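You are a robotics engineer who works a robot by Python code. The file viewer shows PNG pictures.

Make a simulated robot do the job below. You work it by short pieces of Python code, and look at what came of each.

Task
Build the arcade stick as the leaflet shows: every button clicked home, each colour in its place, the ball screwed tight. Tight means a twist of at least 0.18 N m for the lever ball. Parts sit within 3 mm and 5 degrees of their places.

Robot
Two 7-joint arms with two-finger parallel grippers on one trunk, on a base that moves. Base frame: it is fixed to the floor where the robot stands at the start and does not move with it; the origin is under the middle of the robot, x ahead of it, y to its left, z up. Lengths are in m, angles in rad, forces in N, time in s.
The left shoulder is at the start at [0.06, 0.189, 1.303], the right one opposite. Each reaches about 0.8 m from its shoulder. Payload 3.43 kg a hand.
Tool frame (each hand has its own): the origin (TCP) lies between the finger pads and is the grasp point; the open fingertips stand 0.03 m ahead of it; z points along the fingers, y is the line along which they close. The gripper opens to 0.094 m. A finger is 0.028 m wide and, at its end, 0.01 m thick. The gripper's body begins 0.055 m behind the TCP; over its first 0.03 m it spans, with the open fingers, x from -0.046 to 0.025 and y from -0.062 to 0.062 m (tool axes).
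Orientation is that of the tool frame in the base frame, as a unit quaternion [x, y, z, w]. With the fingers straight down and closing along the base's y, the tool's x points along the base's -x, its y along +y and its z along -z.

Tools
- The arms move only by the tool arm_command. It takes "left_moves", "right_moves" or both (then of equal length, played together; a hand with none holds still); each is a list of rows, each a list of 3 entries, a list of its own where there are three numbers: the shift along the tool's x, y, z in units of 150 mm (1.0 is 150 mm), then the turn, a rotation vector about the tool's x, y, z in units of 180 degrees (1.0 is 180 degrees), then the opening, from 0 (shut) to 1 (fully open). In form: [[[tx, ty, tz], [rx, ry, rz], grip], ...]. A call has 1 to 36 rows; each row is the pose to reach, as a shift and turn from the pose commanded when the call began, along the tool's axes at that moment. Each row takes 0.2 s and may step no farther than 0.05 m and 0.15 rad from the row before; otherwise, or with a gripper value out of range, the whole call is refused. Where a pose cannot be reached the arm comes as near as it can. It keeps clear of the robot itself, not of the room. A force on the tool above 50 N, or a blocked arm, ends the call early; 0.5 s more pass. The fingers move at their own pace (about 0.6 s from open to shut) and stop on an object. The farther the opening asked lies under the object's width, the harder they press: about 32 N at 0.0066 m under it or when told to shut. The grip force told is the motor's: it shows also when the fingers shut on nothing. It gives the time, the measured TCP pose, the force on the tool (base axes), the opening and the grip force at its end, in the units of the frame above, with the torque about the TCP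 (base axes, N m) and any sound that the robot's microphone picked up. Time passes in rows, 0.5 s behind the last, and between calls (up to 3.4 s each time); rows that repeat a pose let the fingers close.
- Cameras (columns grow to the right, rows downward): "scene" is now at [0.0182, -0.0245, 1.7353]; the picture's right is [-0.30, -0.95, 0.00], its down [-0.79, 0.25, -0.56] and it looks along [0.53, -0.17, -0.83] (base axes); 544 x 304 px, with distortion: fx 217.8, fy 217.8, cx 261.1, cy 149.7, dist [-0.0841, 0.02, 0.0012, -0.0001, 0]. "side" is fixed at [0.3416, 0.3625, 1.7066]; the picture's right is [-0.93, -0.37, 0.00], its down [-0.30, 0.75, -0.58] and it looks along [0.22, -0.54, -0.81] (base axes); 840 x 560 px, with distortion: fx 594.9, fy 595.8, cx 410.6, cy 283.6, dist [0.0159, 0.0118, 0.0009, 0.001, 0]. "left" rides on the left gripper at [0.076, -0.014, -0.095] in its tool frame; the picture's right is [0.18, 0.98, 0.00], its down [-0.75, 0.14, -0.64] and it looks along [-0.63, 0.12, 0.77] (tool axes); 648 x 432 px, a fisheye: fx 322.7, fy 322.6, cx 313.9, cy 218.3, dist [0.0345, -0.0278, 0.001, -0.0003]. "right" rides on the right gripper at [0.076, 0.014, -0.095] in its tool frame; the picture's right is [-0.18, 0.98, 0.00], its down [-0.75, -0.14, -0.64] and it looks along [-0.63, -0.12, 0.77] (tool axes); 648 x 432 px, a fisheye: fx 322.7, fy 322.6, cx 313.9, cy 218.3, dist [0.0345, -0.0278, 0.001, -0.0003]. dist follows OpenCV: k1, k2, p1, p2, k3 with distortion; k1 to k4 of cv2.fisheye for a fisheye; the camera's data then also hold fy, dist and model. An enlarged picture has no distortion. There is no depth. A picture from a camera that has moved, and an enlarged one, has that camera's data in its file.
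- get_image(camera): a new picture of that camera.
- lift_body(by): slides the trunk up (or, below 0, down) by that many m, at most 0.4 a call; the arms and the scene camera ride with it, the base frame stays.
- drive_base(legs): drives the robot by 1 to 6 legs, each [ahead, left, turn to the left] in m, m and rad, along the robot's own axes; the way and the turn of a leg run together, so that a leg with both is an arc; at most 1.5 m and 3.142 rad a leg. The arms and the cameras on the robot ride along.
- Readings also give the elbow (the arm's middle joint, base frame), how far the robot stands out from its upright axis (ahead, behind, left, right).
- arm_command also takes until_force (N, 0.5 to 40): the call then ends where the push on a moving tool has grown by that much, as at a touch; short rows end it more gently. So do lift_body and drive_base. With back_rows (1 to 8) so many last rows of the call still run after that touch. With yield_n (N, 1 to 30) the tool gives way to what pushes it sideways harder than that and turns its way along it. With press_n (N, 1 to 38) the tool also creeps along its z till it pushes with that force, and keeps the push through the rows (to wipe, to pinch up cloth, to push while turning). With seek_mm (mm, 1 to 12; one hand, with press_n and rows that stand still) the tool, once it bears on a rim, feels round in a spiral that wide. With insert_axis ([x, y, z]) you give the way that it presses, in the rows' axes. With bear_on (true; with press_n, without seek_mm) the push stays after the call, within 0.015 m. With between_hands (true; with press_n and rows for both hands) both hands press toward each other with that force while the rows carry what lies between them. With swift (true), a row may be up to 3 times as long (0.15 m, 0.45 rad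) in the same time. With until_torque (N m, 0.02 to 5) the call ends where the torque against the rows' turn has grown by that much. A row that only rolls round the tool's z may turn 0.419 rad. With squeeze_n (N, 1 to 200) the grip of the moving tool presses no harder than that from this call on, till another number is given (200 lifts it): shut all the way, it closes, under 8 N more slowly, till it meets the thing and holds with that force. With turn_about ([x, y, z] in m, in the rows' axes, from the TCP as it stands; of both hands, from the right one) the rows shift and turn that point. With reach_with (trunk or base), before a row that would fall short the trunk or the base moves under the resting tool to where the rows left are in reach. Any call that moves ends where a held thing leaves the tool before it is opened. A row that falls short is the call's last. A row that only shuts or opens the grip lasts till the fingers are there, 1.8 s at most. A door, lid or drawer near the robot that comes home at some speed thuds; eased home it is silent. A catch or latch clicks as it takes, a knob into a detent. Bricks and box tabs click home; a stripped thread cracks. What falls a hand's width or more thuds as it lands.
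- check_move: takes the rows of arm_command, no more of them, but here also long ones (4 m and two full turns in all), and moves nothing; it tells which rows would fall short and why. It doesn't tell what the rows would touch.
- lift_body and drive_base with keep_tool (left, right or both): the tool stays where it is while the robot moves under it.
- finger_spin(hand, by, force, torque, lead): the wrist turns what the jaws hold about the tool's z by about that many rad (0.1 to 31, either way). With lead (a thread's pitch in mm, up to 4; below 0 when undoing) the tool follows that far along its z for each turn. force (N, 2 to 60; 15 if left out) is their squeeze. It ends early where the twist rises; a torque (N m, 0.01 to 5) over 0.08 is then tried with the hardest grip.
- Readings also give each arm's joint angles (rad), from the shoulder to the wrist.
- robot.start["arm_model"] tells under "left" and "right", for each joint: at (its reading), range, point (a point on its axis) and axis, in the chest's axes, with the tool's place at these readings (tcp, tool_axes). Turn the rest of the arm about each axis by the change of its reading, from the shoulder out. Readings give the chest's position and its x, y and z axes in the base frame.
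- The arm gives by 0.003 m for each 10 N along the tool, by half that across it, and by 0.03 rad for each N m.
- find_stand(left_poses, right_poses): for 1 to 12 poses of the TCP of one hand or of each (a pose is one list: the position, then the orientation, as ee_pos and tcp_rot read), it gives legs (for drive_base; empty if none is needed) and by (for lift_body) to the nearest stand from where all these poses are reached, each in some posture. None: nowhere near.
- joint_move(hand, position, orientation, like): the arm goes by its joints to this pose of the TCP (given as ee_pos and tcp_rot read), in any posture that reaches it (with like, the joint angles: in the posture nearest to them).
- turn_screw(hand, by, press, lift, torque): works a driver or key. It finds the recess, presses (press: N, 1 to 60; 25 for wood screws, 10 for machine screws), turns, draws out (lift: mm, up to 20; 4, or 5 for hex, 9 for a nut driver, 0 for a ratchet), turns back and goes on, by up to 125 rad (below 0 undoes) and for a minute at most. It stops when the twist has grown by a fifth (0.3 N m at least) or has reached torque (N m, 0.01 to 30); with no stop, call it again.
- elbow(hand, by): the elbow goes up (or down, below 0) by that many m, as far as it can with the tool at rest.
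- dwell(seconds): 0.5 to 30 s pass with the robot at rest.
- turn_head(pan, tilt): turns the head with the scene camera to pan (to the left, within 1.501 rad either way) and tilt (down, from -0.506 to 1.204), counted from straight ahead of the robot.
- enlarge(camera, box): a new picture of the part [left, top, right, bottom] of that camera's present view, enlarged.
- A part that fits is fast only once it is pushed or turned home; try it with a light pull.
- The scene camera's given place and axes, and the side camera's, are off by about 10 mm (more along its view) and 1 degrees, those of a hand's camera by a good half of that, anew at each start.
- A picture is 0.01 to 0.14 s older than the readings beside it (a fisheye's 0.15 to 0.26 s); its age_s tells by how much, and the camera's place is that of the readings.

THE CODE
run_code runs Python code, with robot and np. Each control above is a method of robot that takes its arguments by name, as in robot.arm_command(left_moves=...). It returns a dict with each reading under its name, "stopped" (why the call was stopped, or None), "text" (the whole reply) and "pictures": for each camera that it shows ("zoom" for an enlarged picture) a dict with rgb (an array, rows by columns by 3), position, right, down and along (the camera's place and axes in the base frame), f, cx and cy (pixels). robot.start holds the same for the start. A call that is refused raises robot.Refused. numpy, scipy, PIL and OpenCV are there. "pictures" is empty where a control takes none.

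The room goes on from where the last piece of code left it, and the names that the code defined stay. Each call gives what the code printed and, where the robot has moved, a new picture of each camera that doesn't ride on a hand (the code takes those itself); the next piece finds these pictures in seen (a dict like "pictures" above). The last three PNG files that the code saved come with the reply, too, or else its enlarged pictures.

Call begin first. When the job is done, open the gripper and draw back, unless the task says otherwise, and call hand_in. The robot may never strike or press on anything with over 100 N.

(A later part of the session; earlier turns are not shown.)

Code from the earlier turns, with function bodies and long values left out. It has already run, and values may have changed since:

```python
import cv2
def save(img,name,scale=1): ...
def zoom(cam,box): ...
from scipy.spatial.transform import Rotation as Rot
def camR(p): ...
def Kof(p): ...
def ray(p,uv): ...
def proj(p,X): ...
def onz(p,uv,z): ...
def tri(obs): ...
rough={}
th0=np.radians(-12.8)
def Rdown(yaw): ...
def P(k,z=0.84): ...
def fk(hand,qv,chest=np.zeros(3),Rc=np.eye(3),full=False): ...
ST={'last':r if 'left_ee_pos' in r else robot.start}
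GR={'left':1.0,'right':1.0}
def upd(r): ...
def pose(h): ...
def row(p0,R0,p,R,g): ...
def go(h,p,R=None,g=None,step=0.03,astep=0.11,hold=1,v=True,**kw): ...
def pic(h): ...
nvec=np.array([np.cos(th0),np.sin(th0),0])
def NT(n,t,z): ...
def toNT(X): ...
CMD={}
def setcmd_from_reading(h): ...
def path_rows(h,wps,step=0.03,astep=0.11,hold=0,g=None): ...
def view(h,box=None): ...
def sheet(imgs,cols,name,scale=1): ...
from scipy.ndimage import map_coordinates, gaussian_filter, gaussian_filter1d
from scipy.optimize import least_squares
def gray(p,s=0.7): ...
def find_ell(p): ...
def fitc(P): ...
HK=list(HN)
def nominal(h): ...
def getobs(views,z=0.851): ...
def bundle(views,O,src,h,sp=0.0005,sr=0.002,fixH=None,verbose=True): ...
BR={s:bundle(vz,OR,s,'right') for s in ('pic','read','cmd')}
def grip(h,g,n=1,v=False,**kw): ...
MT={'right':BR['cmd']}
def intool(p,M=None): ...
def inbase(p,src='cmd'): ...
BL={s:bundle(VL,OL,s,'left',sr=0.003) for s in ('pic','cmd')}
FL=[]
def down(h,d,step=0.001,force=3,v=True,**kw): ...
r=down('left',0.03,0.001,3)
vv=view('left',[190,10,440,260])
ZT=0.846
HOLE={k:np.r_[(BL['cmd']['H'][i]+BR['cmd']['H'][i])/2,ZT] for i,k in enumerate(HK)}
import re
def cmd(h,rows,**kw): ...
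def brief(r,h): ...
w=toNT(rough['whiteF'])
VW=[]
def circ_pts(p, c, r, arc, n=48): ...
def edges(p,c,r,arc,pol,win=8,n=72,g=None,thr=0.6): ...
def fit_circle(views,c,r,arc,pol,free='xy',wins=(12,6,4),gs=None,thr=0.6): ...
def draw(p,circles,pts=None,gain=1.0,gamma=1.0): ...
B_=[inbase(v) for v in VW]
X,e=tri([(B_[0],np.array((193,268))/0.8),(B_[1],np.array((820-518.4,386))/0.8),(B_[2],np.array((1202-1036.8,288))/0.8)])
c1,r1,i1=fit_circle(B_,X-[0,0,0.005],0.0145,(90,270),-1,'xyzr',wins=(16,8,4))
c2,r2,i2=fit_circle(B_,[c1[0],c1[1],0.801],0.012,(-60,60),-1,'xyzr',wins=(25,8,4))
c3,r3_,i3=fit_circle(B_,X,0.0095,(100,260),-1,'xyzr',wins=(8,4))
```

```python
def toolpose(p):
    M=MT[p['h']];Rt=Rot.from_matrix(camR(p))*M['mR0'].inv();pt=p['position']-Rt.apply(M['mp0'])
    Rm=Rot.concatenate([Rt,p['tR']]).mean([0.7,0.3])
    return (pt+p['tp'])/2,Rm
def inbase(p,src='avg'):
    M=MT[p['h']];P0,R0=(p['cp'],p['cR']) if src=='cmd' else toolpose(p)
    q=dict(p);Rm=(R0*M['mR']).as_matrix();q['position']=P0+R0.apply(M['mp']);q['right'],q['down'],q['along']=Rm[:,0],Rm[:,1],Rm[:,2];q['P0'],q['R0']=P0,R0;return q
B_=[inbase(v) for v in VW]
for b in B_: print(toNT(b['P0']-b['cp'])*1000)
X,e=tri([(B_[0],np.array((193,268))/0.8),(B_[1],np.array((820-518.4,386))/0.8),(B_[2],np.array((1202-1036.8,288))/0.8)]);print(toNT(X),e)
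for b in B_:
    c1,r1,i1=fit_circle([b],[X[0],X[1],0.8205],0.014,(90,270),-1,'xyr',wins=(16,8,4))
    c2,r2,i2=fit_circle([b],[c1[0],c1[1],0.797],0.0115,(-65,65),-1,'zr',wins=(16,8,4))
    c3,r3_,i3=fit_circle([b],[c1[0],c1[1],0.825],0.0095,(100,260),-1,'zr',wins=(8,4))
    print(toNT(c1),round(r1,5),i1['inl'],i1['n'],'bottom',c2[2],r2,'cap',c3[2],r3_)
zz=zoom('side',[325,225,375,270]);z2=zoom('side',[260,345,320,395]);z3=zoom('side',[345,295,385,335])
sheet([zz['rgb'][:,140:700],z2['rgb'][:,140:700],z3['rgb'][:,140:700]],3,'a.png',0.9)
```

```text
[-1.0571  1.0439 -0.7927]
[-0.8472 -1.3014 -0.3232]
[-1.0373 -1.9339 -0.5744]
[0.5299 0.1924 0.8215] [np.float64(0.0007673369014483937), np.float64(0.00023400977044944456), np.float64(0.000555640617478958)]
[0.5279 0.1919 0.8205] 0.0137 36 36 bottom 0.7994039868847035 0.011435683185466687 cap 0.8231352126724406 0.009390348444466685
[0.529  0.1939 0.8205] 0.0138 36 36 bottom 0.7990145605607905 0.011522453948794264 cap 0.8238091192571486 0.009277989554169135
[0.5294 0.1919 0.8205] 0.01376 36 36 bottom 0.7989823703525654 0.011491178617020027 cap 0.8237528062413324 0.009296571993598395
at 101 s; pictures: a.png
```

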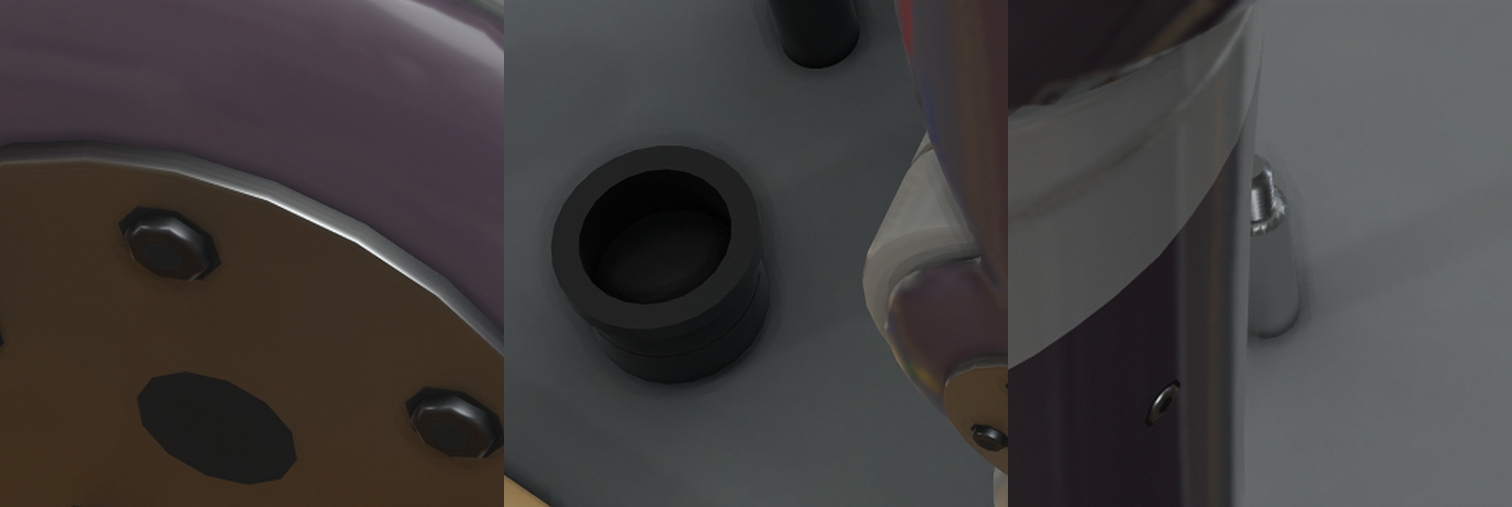

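```python
W0=0.0944
BOX={'left':[225,110,375,260],'right':[250,110,400,260]}
def look(h,box=None,settle=0):
    if settle: upd(robot.dwell(seconds=settle))
    return inbase(view(h,BOX[h] if box is None else box))
def shift(h,d,n=1,hold=3,v=False,**kw):
    p,R=CMD[h];d=np.array(d,float)
    return go(h,p+d,R,step=max(np.linalg.norm(d)/n,1e-6)*1.0001,hold=hold,v=v,**kw)
def toolxy(b,c): return b['R0'].inv().apply(c-b['P0'])
PW={'whiteF':NT(0.529,0.1925,0.8215)}
RW=0.01383
def meas_white(b,c0,wins=(30,10,4)):
    c,r,i=fit_circle([b],c0,RW,(85,275),-1,'xy',wins=wins)
    c,r,i=fit_circle([b],c,RW,(85,275),-1,'xyr',wins=(4,))
    return c,r,i
h='left';c=PW['whiteF']
go(h,[c[0],c[1],0.885],Rdown(th0),g=0.05/W0)
go(h,[c[0],c[1],0.862],Rdown(th0),hold=4)
for k in range(3):
    b=look(h);c,r_,i=meas_white(b,c);e=toolxy(b,c);print(toNT(c),r_,i['inl'],i['n'],e*1000)
    if np.hypot(*e[:2])<0.0003: break
    shift(h,b['R0'].apply([e[0],e[1],0])*[1,1,0],v=True)
save(draw(b,[(c,r_)],gain=1.5),'a.png')
```

```text
t=103.6 NT=[0.5295 0.1922 0.884 ] d=[ 0.5 -0.3 -1. ] dr=[ 2.  2. -1.] F=[-1.   0.3  0.1] T=[ 0.03 -0.01  0.  ] w=0.0501 gf=0.1 
t=104.7 NT=[0.5281 0.1909 0.8607] d=[-0.9 -1.6 -1.3] dr=[ 2.  2. -1.] F=[-0.4  0.5  0.6] T=[-0.02  0.03  0.  ] w=0.0501 gf=0.1 
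[0.5283 0.1924 0.8215] 0.013537587028091935 38 38 [-0.1066  1.4548 39.427 ]
t=105.6 NT=[0.5278 0.1928 0.8621] d=[-1.3 -1.1  0.1] dr=[ 2.  2. -1.] F=[0.8 0.7 0.3] T=[-0.    0.02  0.  ] w=0.0501 gf=0.0 
[0.5276 0.192  0.8215] 0.013653020416758189 38 38 [ 0.3677 -0.6767 40.5546]
t=106.5 NT=[0.5276 0.192  0.8627] d=[-1.2 -1.3  0.7] dr=[ 2.  2. -1.] F=[ 0.2 -0.2  0.3] T=[-0.01 -0.01 -0.03] w=0.0501 gf=0.0 
[0.5275 0.1922 0.8215] 0.013655798669884289 38 38 [ 0.0489  0.3029 40.5991]
t=107.4 NT=[0.5276 0.192  0.8628] d=[-1.1 -1.6  0.8] dr=[ 2.  2. -1.] F=[-0.4  0.3  0.2] T=[-0.03  0.   -0.01] w=0.0501 gf=0.1
at 107 s; pictures: scene, side, a.png
```

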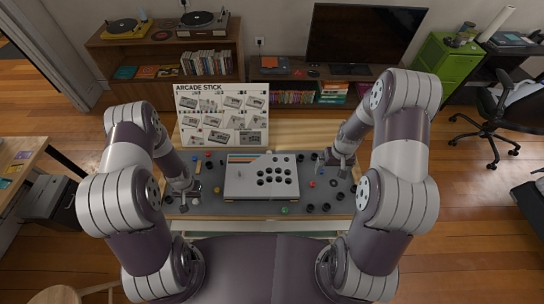

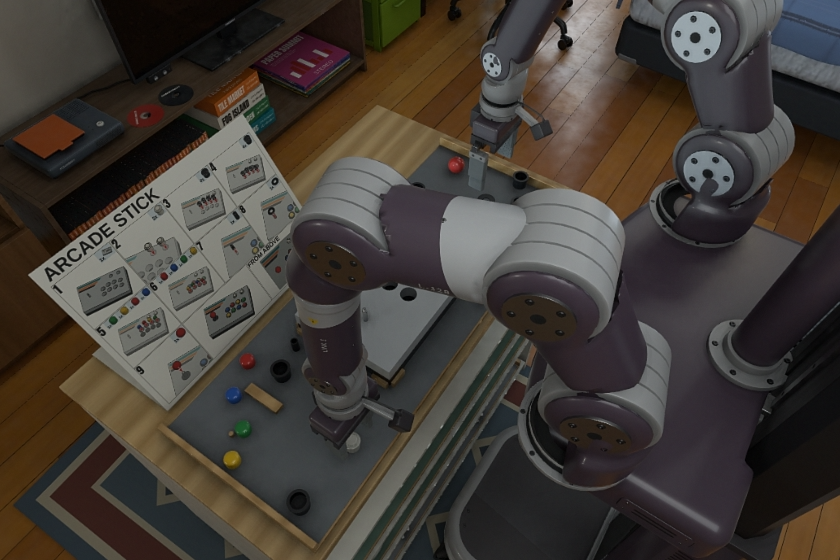

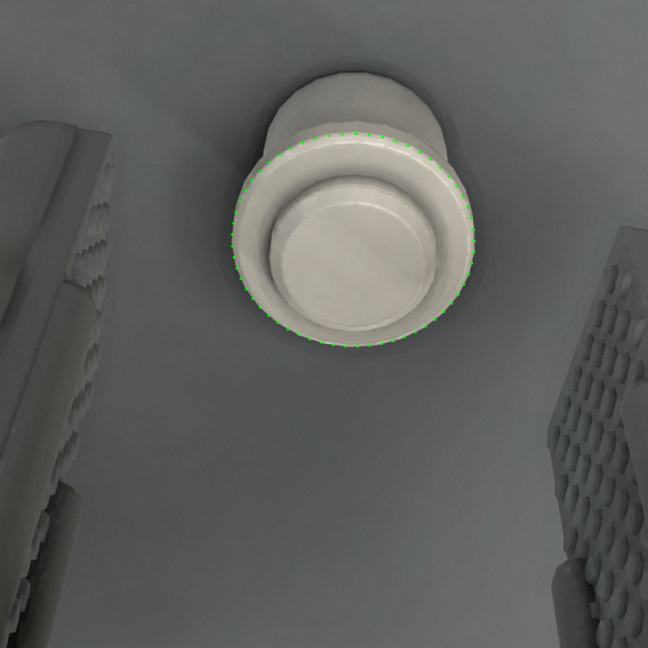

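```python
shift(h,[0,0,-0.018],n=3,v=True)
b=look(h);c,r_,i=meas_white(b,c);e=toolxy(b,c);print(toNT(c),r_,i['inl'],i['n'],e*1000);im0=draw(b,[(c,r_)],gain=1.5)
grip(h,0.0,n=3,v=True,squeeze_n=20)
b=look(h);c,r_,i=meas_white(b,c);e=toolxy(b,c);print(toNT(c),r_,i['inl'],i['n'],e*1000);im1=draw(b,[(c,r_)],gain=1.5)
shift(h,[0,0,0.03],n=3,v=True)
b=look(h);c=b['P0']+b['R0'].apply(e);c,r_,i=meas_white(b,c);e=toolxy(b,c);print(toNT(c),r_,i['inl'],i['n'],e*1000);im2=draw(b,[(c,r_)],gain=1.5)
sheet([im0,im1,im2],3,'a.png',0.8)
```

```text
t=108.7 NT=[0.5273 0.1934 0.8425] d=[-1.4 -0.2 -1.5] dr=[ 2.  2. -1.] F=[ 0.5  0.2 -0.2] T=[-0.02 -0.01  0.  ] w=0.0501 gf=0.0 
[0.527  0.1928 0.8215] 0.013511249761490367 38 38 [ 0.1958 -0.9201 21.7529]
t=110.5 NT=[0.5272 0.1935 0.8423] d=[-1.5 -0.1 -1.7] dr=[-1.  6.  1.] F=[-0.7  0.4  0.2] T=[-0.01 -0.   -0.03] w=0.0264 gf=17.5 
[0.5261 0.1929 0.8215] 0.013869640517467434 24 25 [ 0.9236 -0.3925 21.0024]
t=111.8 NT=[0.5274 0.1929 0.874 ] d=[-1.3 -0.7  0. ] dr=[2. 4. 1.] F=[ 1.1 -0.2  0.1] T=[ 0.02 -0.01  0.03] w=0.0264 gf=17.7 
[0.5267 0.1923 0.8523] 0.013902879152702328 24 25 [ 0.8956 -0.3565 21.0024]
at 112 s; pictures: scene, side, a.png
```

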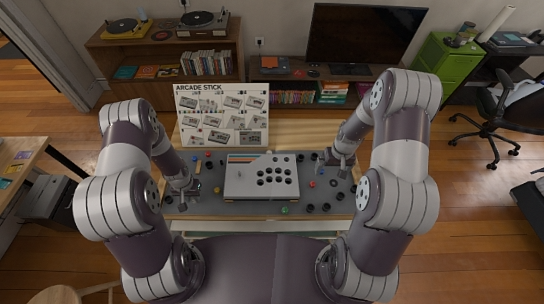

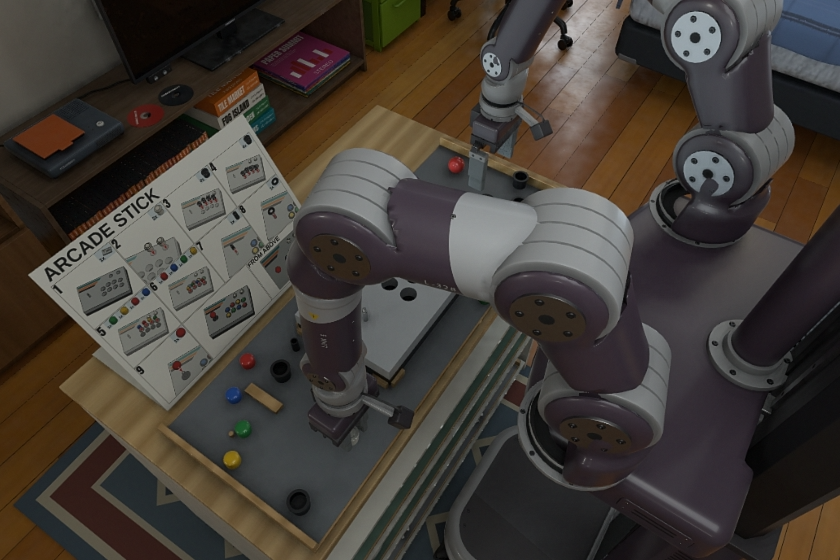

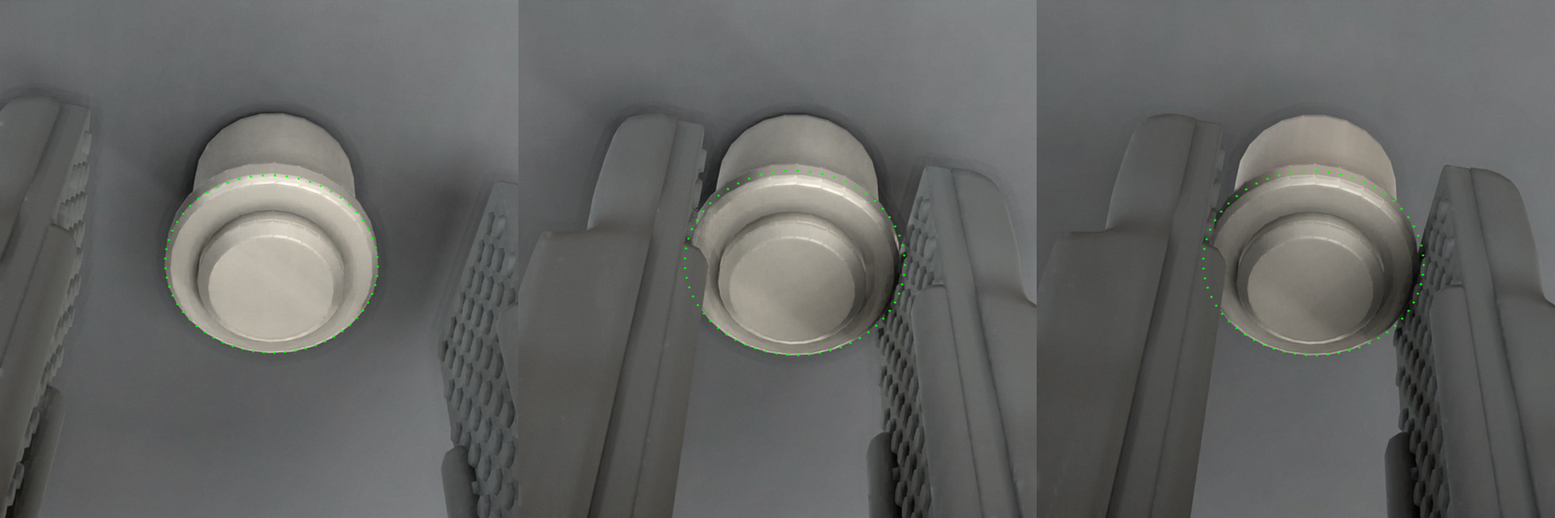

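```python
def tool_circle(b,e,r,arc,pol,free='xy',wins=(14,6,4),thr=0.6):
    c=b['P0']+b['R0'].apply(e);c,r,i=fit_circle([b],c,r,arc,pol,free,wins,thr=thr);return toolxy(b,c),r,i,c
for zb in (0.042,0.043,0.044):
    eb,rb,i,cb=tool_circle(b,np.array([0.0003,0,zb]),0.0115,(-70,70),-1,'xyr');print(eb*1000,rb,i['inl'],i['n'])
EB=tool_circle(b,np.array([0.0003,0,0.0428]),0.0115,(-70,70),-1,'xyr')[0]
tg=HOLE['w1'];R=Rdown(th0)
p0=CMD[h][0]
wps=[(np.array([p0[0],p0[1],0.96]),R),(np.array([tg[0],tg[1],0.96]),R),(np.array([tg[0],tg[1],0.905]),R)]
rows=path_rows(h,wps,hold=3);print(robot.check_move(left_moves=rows)['text'])
r=cmd(h,rows);brief(r,h)
b=look(h,[200,30,420,250]);save(draw(b,[(HOLE[k],0.01208 if k[0]=='w' else 0.01508) for k in HK],gain=1.3),'a.png',1.3)
```

```text
[ 0.3834 -0.3442 41.9997] 0.011324961885798403 28 28
[-0.1793 -0.2581 42.998 ] 0.011410564733881016 28 28
[-0.7478 -0.1712 43.9962] 0.011498476307678885 28 28
every row is in reach
t=117.1 NT=[ 0.714  -0.1303  0.9035] d=[-2.2  0.8 -1.5] dr=[4. 2. 3.] F=[-0.2  0.4  0.1] T=[0.   0.03 0.  ] w=0.0264 gf=17.9
at 117 s; pictures: scene, side, a.png
```

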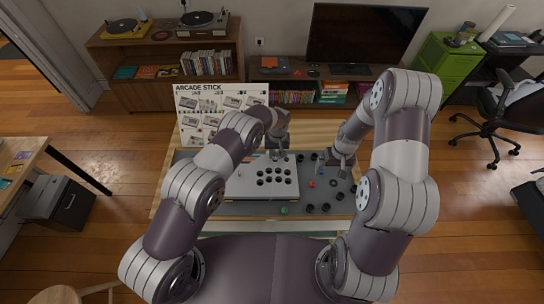

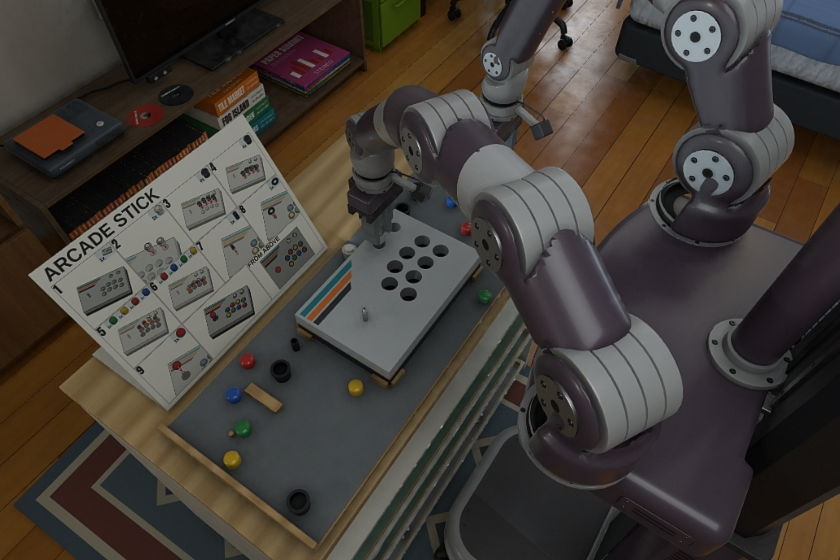

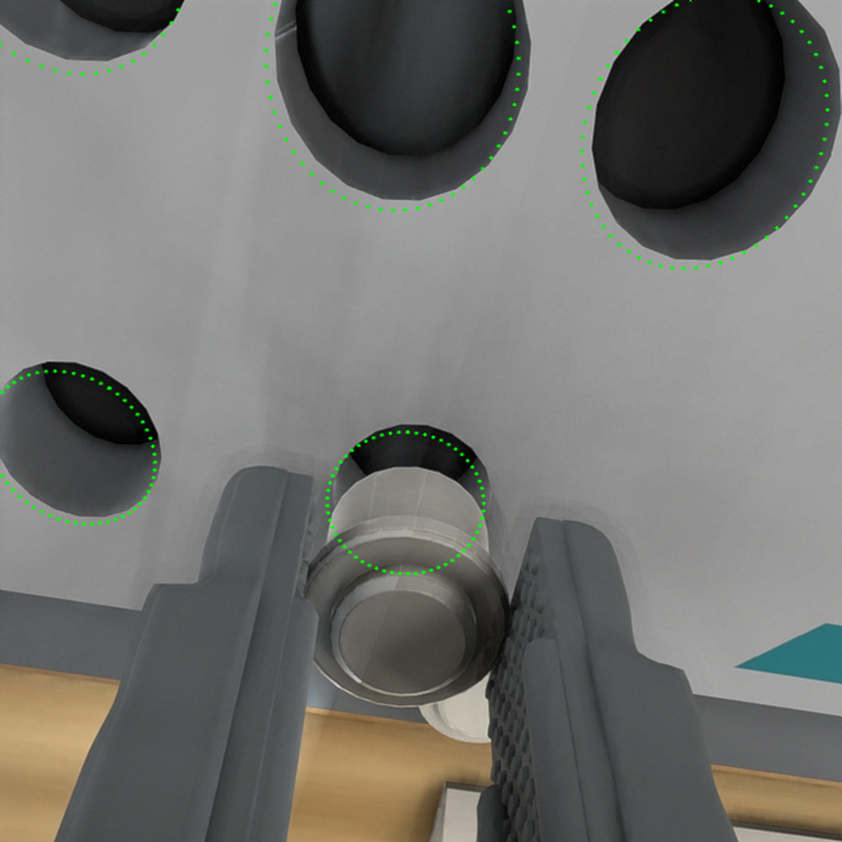

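```python
RH={k:(0.01207 if k[0]=='w' else 0.01507) for k in HK}
def moved(b,x):
    q=dict(b);Rz=Rot.from_rotvec([0,0,x[3]]);P=b['P0']+x[:3]
    q['position']=P+Rz.apply(b['position']-b['P0'])
    for k in ('right','down','along'): q[k]=Rz.apply(b[k])
    q['P0']=P;q['R0']=Rz*b['R0'];return q
def relocate(b,feats,wins=(16,6,4),v=False):
    # feats: list of (centre, r, arc, pol). Corrects the picture's pose against the case map.
    g=gray(b,1.0);x=np.zeros(4)
    for w in wins:
        q=moved(b,x);E=[edges(q,c,r,arc,pol,w,g=g,thr=1.0) for c,r,arc,pol in feats]
        def res(x):
            q=moved(b,x)
            return np.r_[np.concatenate([np.linalg.norm(np.atleast_2d(onz(q,e,f[0][2]))[:,:2]-f[0][:2],axis=1)-f[1] for f,e in zip(feats,E) if len(e)])*1000,x[:3]*1000*0.05,x[3]*1000*0.03]
        s=least_squares(res,x,loss='cauchy',f_scale=0.15 if w<10 else 0.4,x_scale=1e-3);x=s.x
    f=s.fun[:-4]
    if v: print('   reloc',np.round(toNT(x[:3])*1000,2),round(x[3]*1000,1),'inl',int((abs(f)<0.25).sum()),len(f))
    return moved(b,x)
def align_hole(h,k,EB,rb,gap=0.0025,feats=None,tol=0.0002,it=5,pol=-1,box=None):
    for j in range(it):
        b=look(h,box or ([200,30,420,250] if h=='left' else [220,30,440,250]))
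        F=[(HOLE[k],RH[k],(-60,60),1)]+(feats if feats is not None else [(HOLE[m],RH[m],(0,360),1) for m in HK if m!=k])
        b=relocate(b,F,v=True)
        c,_,i=fit_circle([b],HOLE[k],RH[k],(-62,62),1,'xy',wins=(4,3))
        e=EB
        pb=b['P0']+b['R0'].apply(e);d=c-pb;d[2]+=gap
        print('  err mm',np.round(toNT(d)*1000,2),'hole vs map',np.round(toNT(c-HOLE[k])*1000,2),i['inl'],i['n'])
        if np.hypot(d[0],d[1])<tol and abs(d[2])<0.001: break
        if j<it-1: shift(h,d*([1,1,1] if abs(d[2])>0.001 else [0.8,0.8,0]),n=1+int(abs(d[2])/0.005),hold=3)
    return b,c,pb
eb,rb,i,cb=tool_circle(b,EB,0.0114,(-65,65),-1,'xy',wins=(6,4));print(EB,eb,i['inl'],i['n']);EB=eb
b,c,pb=align_hole(h,'w1',EB,0.0114)
save(draw(b,[(c,RH['w1']),(pb,0.0114,(255,0,0))],gain=1.3),'a.png',1.5)
```

```text
[-0.0001 -0.0003  0.0428] [ 0.0001 -0.0003  0.0428] 26 26
   reloc [ 1.48 -0.83 -0.32] 2.6 inl 210 210
  err mm [  0.54   0.67 -11.26] hole vs map [-0.04 -0.02  0.  ] 24 24
   reloc [ 1.45  0.66 -0.52] 3.4 inl 191 191
  err mm [ 0.45  0.48 -1.98] hole vs map [-0.04 -0.03  0.  ] 23 24
   reloc [ 1.96  1.09 -0.62] 5.1 inl 182 187
  err mm [0.48 0.32 2.26] hole vs map [-0.06 -0.    0.  ] 19 23
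   reloc [ 1.61  0.7  -0.97] 4.7 inl 184 187
  err mm [0.38 0.01 0.04] hole vs map [-0.05 -0.02  0.  ] 22 23
   reloc [ 1.65  0.74 -0.85] 4.7 inl 184 186
  err mm [ 0.31  0.08 -0.25] hole vs map [-0.04 -0.02  0.  ] 22 23
at 121 s; pictures: scene, side, a.png
```

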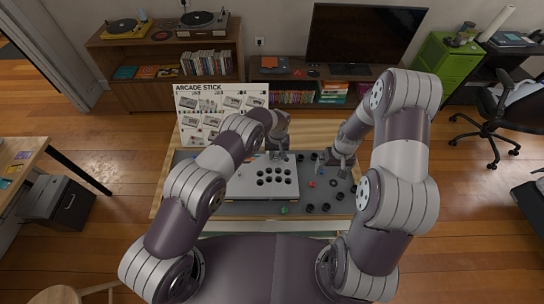

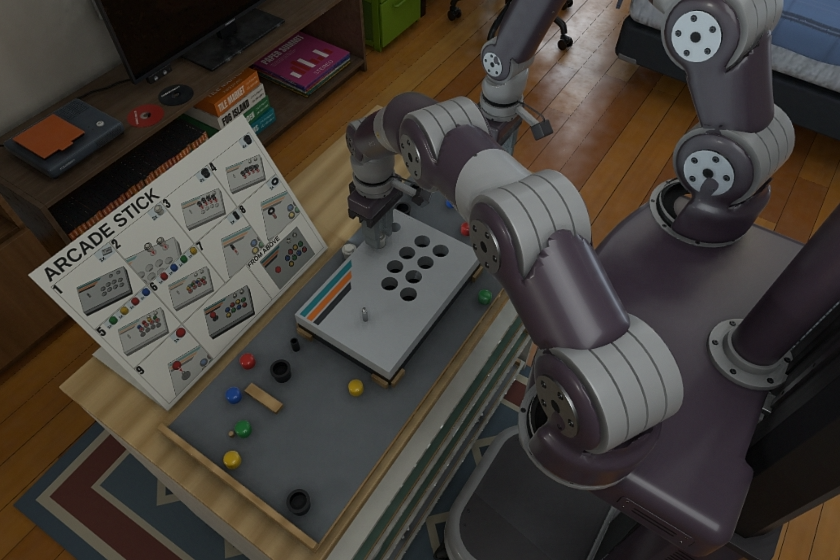

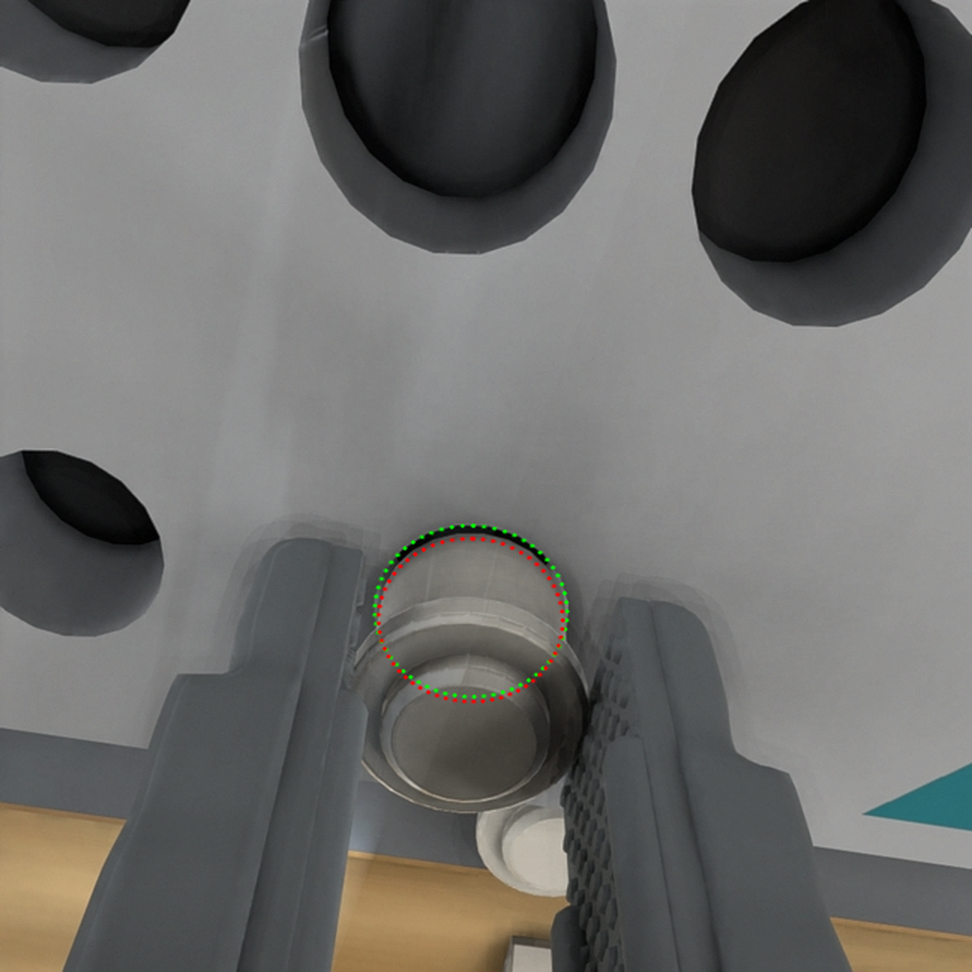

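```python
eb,rb,i,cb=tool_circle(b,EB,0.0114,(-65,65),-1,'xy',wins=(4,3));print(EB,eb,i['inl'],i['n'])
shift(h,nvec*0.0003,v=True)
print(CMD[h][0],b['P0'])
r=down(h,0.013,0.0008,5)
b=look(h,settle=0.5);brief(ST['last'],h);save(draw(b,[],gain=1.3),'a.png',1.2)
```

```text
[ 0.0001 -0.0003  0.0428] [ 0.0007 -0.0003  0.0428] 23 24
t=122.1 NT=[ 0.7151 -0.1322  0.8934] d=[-3.3 -2.6 -0.6] dr=[ 3.  6. -1.] F=[-3.1  0.1  0. ] T=[-0.03  0.13  0.06] w=0.0264 gf=17.9 
[ 0.6718 -0.2855  0.894 ] [ 0.6694 -0.2864  0.8915]
t=126.1 NT=[ 0.7161 -0.1308  0.8812] d=[-2.2 -1.2  0. ] dr=[ 1.  6. -1.] F=[-1.8 -0.4 -0.5] T=[-0.05  0.06  0.01] w=0.0264 gf=17.9 stopped in row 17 (left hand): touch
t=126.6 NT=[ 0.7162 -0.1308  0.8814] d=[-2.1 -1.2  0.2] dr=[ 1.  6. -1.] F=[-2.7 -0.7 -0.5] T=[-0.02  0.07  0.  ] w=0.0264 gf=18.1
at 127 s; pictures: scene, side, a.png
```

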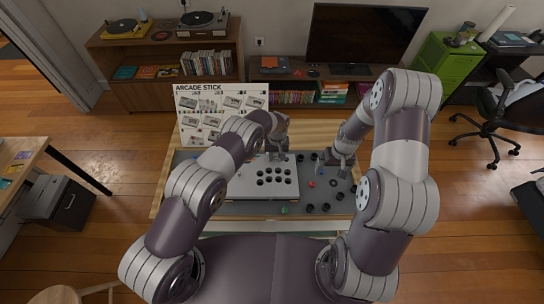

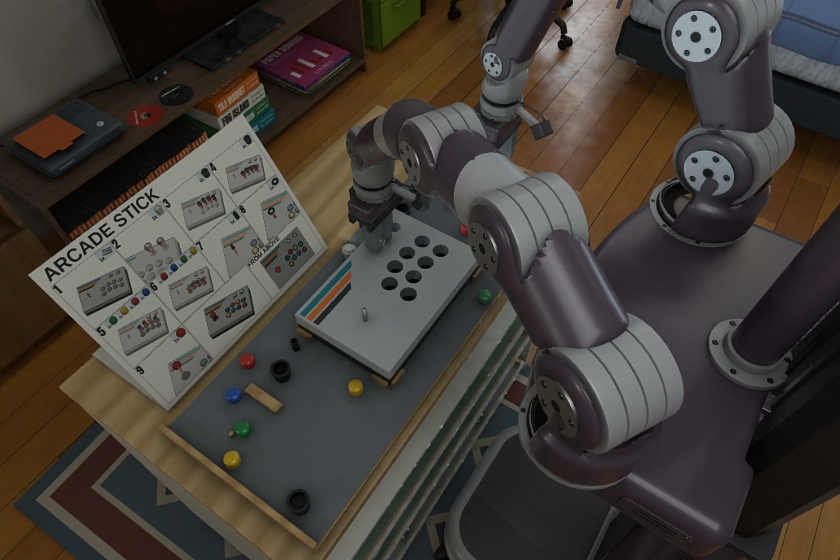

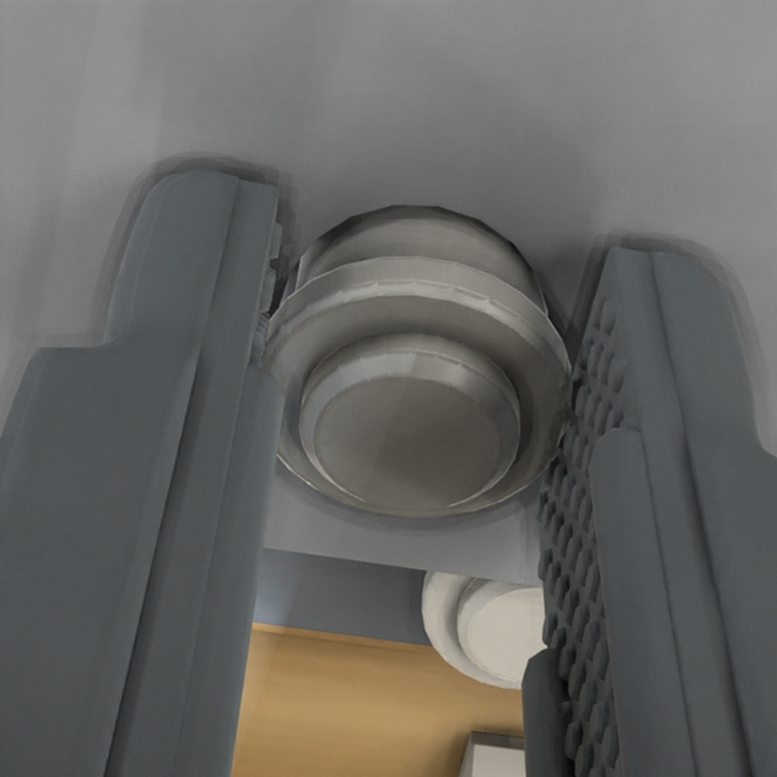

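```python
shift(h,-nvec*0.0008,v=True)
grip(h,0.04/W0,n=2,v=True)
b1=look(h)
shift(h,[0,0,0.025],n=3,v=True)
b=look(h,[200,30,420,250]);b=relocate(b,[(HOLE[m],RH[m],(0,360),1) for m in HK if m!='w1'],v=True)
c,r_,i=fit_circle([b],HOLE['w1']+[0,0,0.01],0.0138,(90,270),0,'zr',wins=(25,8,4));print(c,r_,i['inl'],i['n'])
sheet([draw(b1,[],gain=1.3),draw(b,[(c,r_)],gain=1.3)],2,'a.png',1.2)
z=zoom('side',[355,220,405,265]);save(z['rgb'],'b.png')
```

```text
t=127.5 NT=[ 0.7162 -0.1308  0.8815] d=[-1.3 -1.2  0.3] dr=[ 1.  6. -1.] F=[-2.6 -0.5  0.9] T=[-0.02  0.03  0.01] w=0.0264 gf=17.8 
t=128.5 NT=[ 0.7161 -0.1315  0.8809] d=[-1.4 -1.9 -0.3] dr=[ 4. -2. -1.] F=[-0.1 -0.7 -0.1] T=[-0.02  0.01  0.01] w=0.0395 gf=0.0 
t=129.8 NT=[ 0.7161 -0.131   0.9057] d=[-1.4 -1.4 -0.5] dr=[ 4. -2. -1.] F=[ 0.3  0.5 -0.2] T=[-0.01 -0.   -0.02] w=0.0395 gf=0.1 
   reloc [ 1.57  0.4  -0.88] 5.2 inl 172 173
[ 0.6694 -0.2865  0.8505] 0.013757338046999695 35 36
at 130 s; pictures: scene, side, a.png, b.png
```

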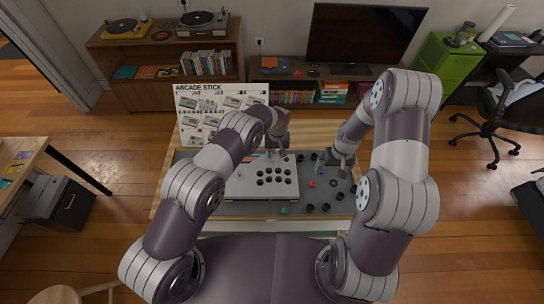

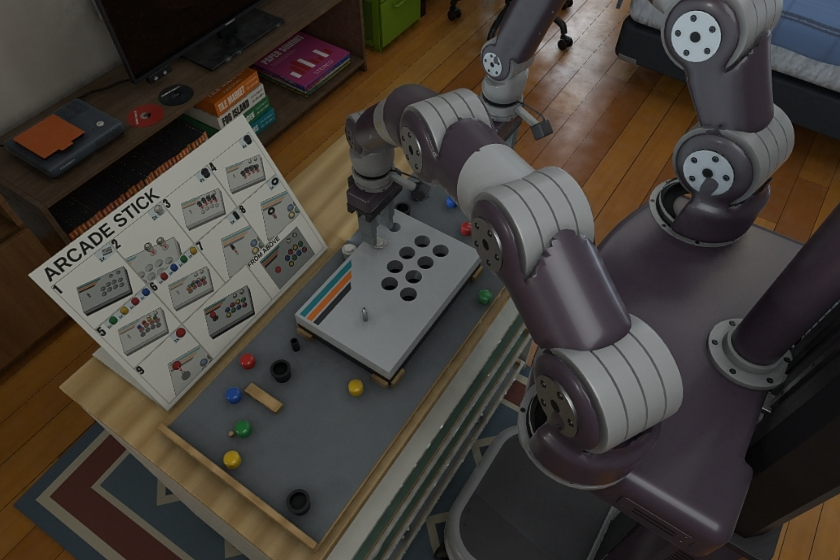

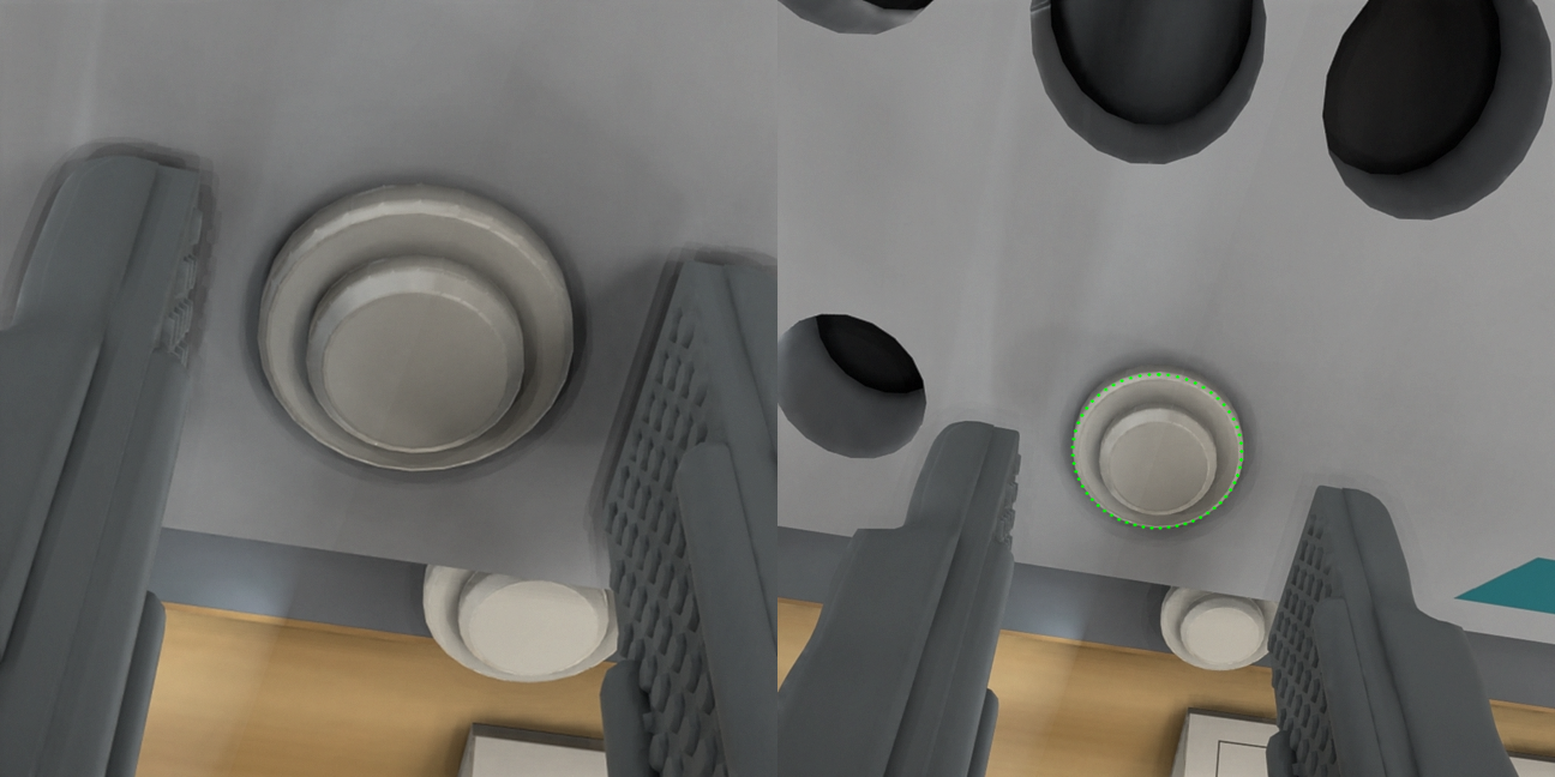

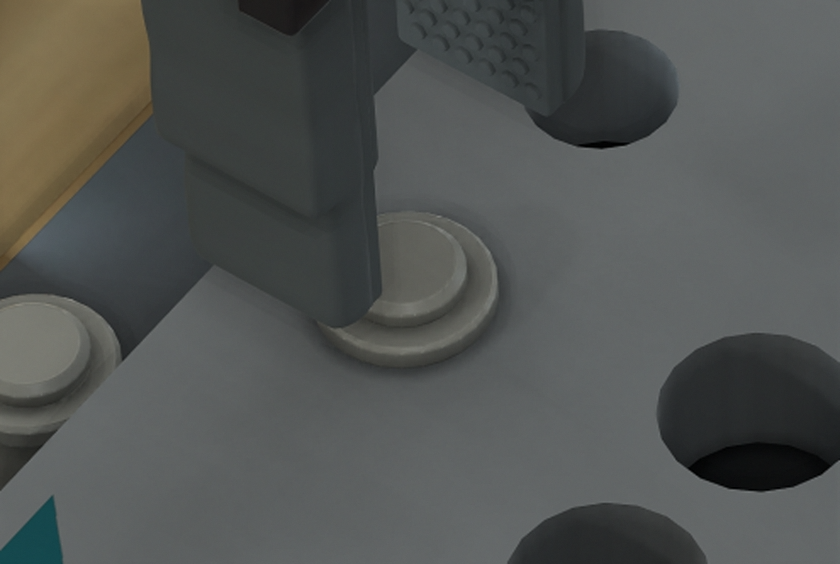

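```python
zs_before=z
grip(h,0.0,n=2,v=True)
shift(h,[0,0,0.889-CMD[h][0][2]],n=3,v=True)
r=down(h,0.008,0.0005,3)
r=down(h,0.010,0.0005,20)
print(r['text'])
```

```text
t=131.6 NT=[ 0.7162 -0.1314  0.9053] d=[-1.3 -1.8 -0.9] dr=[ 6.  3. -1.] F=[-0.7  0.4 -0.5] T=[ 0.   -0.02 -0.03] w=0.0 gf=25.2 
t=132.9 NT=[ 0.7147 -0.1304  0.8879] d=[-2.8 -0.8 -1.1] dr=[ 6.  3. -1.] F=[-0.3  0.8 -0.2] T=[-0.02 -0.    0.01] w=0.0 gf=24.6 
t=135.6 NT=[ 0.7161 -0.13    0.8846] d=[-1.4 -0.4  0. ] dr=[ 6.  3. -1.] F=[ 0.4 -0.1  0. ] T=[ 0.    0.03 -0.03] w=0.0 gf=24.9 stopped in row 11 (left hand): touch heard: snap
t=140.0 NT=[ 0.7169 -0.1322  0.8859] d=[-0.6 -2.6  0. ] dr=[ 4.  0. -1.] F=[ 1.5 -0.6  1.8] T=[-0.03 -0.08  0.03] w=0.0 gf=24.7 stopped in row 20 (left hand): touch
time: 140.0
left_ee_pos: [0.6698, -0.2877, 0.8859]
left_tcp_rot: [0.112, 0.994, 0.002, 0.0]
left_ft_force: [1.3, -0.9, 1.8]
left_wrist_torque: [-0.05, -0.07, 0.03]
left_width: 0.0
left_grip_force: 24.7
left_joint angles: [-0.494, 1.161, 0.332, 0.817, -0.002, 0.834, 0.492]
left_elbow: [0.5009, -0.1404, 1.2431]
right_ee_pos: [0.5116, -0.4555, 0.9718]
right_tcp_rot: [0.111, 0.994, 0.001, 0.001]
right_ft_force: [-0.2, -0.5, -0.4]
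right_wrist_torque: [0.0, 0.04, -0.02]
right_width: 0.0938
right_grip_force: 0.1
right_joint angles: [0.202, 0.51, 0.384, 1.874, 0.007, 0.372, -0.206]
right_elbow: [0.3889, -0.3995, 1.4141]
left joints allow a turn about the tool's z of: [3.491, -2.443]
trunk travel left (down, up): [-0.775, 0.215]
robot x, y, heading: [0.1704, -0.1076, -0.222]
stands out: [0.582, 0.258, 0.276, 0.323]
chest position: [0.17, -0.1125, 1.2064]
chest axes: [[0.976, -0.2179, -0.002], [0.218, 0.976, 0.001], [0.0017, -0.0015, 1.0]]
head pan, tilt: [0.002, 0.949]
stopped in row 20 (left hand): the force on the tool changed by as much as was asked; the commanded pose now lies on the row's line, as far along as the tool got
at 140 s; pictures: scene, side
```

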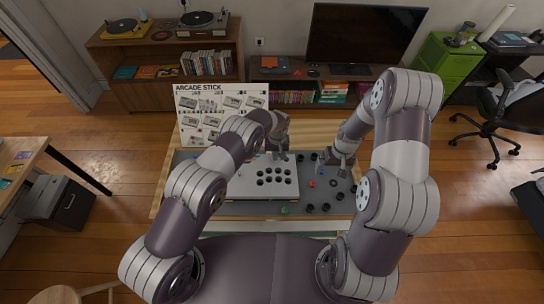

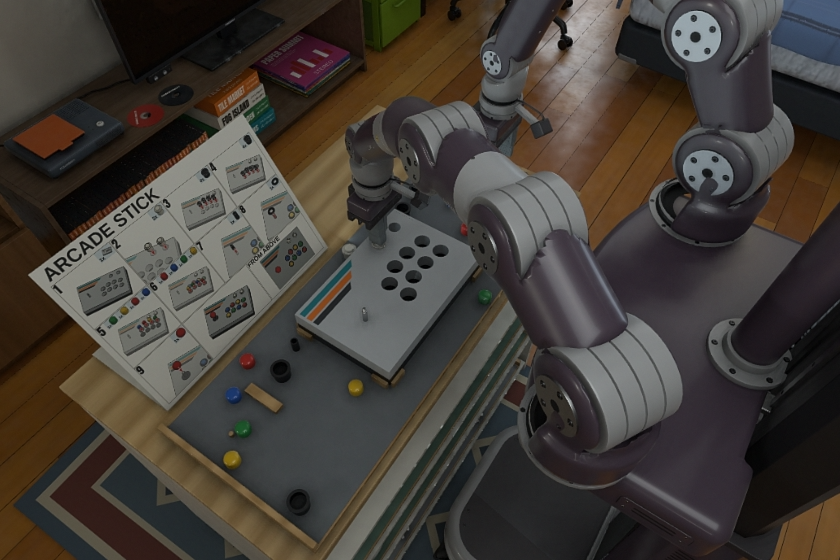

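```python
shift(h,[0,0,0.906-CMD[h][0][2]],n=3,v=True)
grip(h,0.04/W0,n=4)
b=look(h,[200,30,420,250]);b=relocate(b,[(HOLE[m],RH[m],(0,360),1) for m in HK if m!='w1'],v=True)
c,r_,i=fit_circle([b],HOLE['w1']+[0,0,0.004],0.0138,(90,270),0,'zr',wins=(10,6,4));print(c,r_,i['inl'],i['n'])
save(draw(b,[(c,r_)],gain=1.3),'a.png',1.2)
z=zoom('side',[355,220,405,265]);sheet([zs_before['rgb'],z['rgb']],2,'b.png',0.9)
```

```text
t=141.3 NT=[ 0.7161 -0.1311  0.9049] d=[-1.4 -1.5 -1.1] dr=[ 6.  3. -1.] F=[ 0.2 -0.1  0.3] T=[-0.01 -0.   -0.02] w=0.0 gf=25.2 
   reloc [0.67 0.07 0.12] 6.4 inl 179 180
[ 0.6694 -0.2865  0.8496] 0.013927472230000397 36 36
at 143 s; pictures: scene, side, a.png, b.png
```

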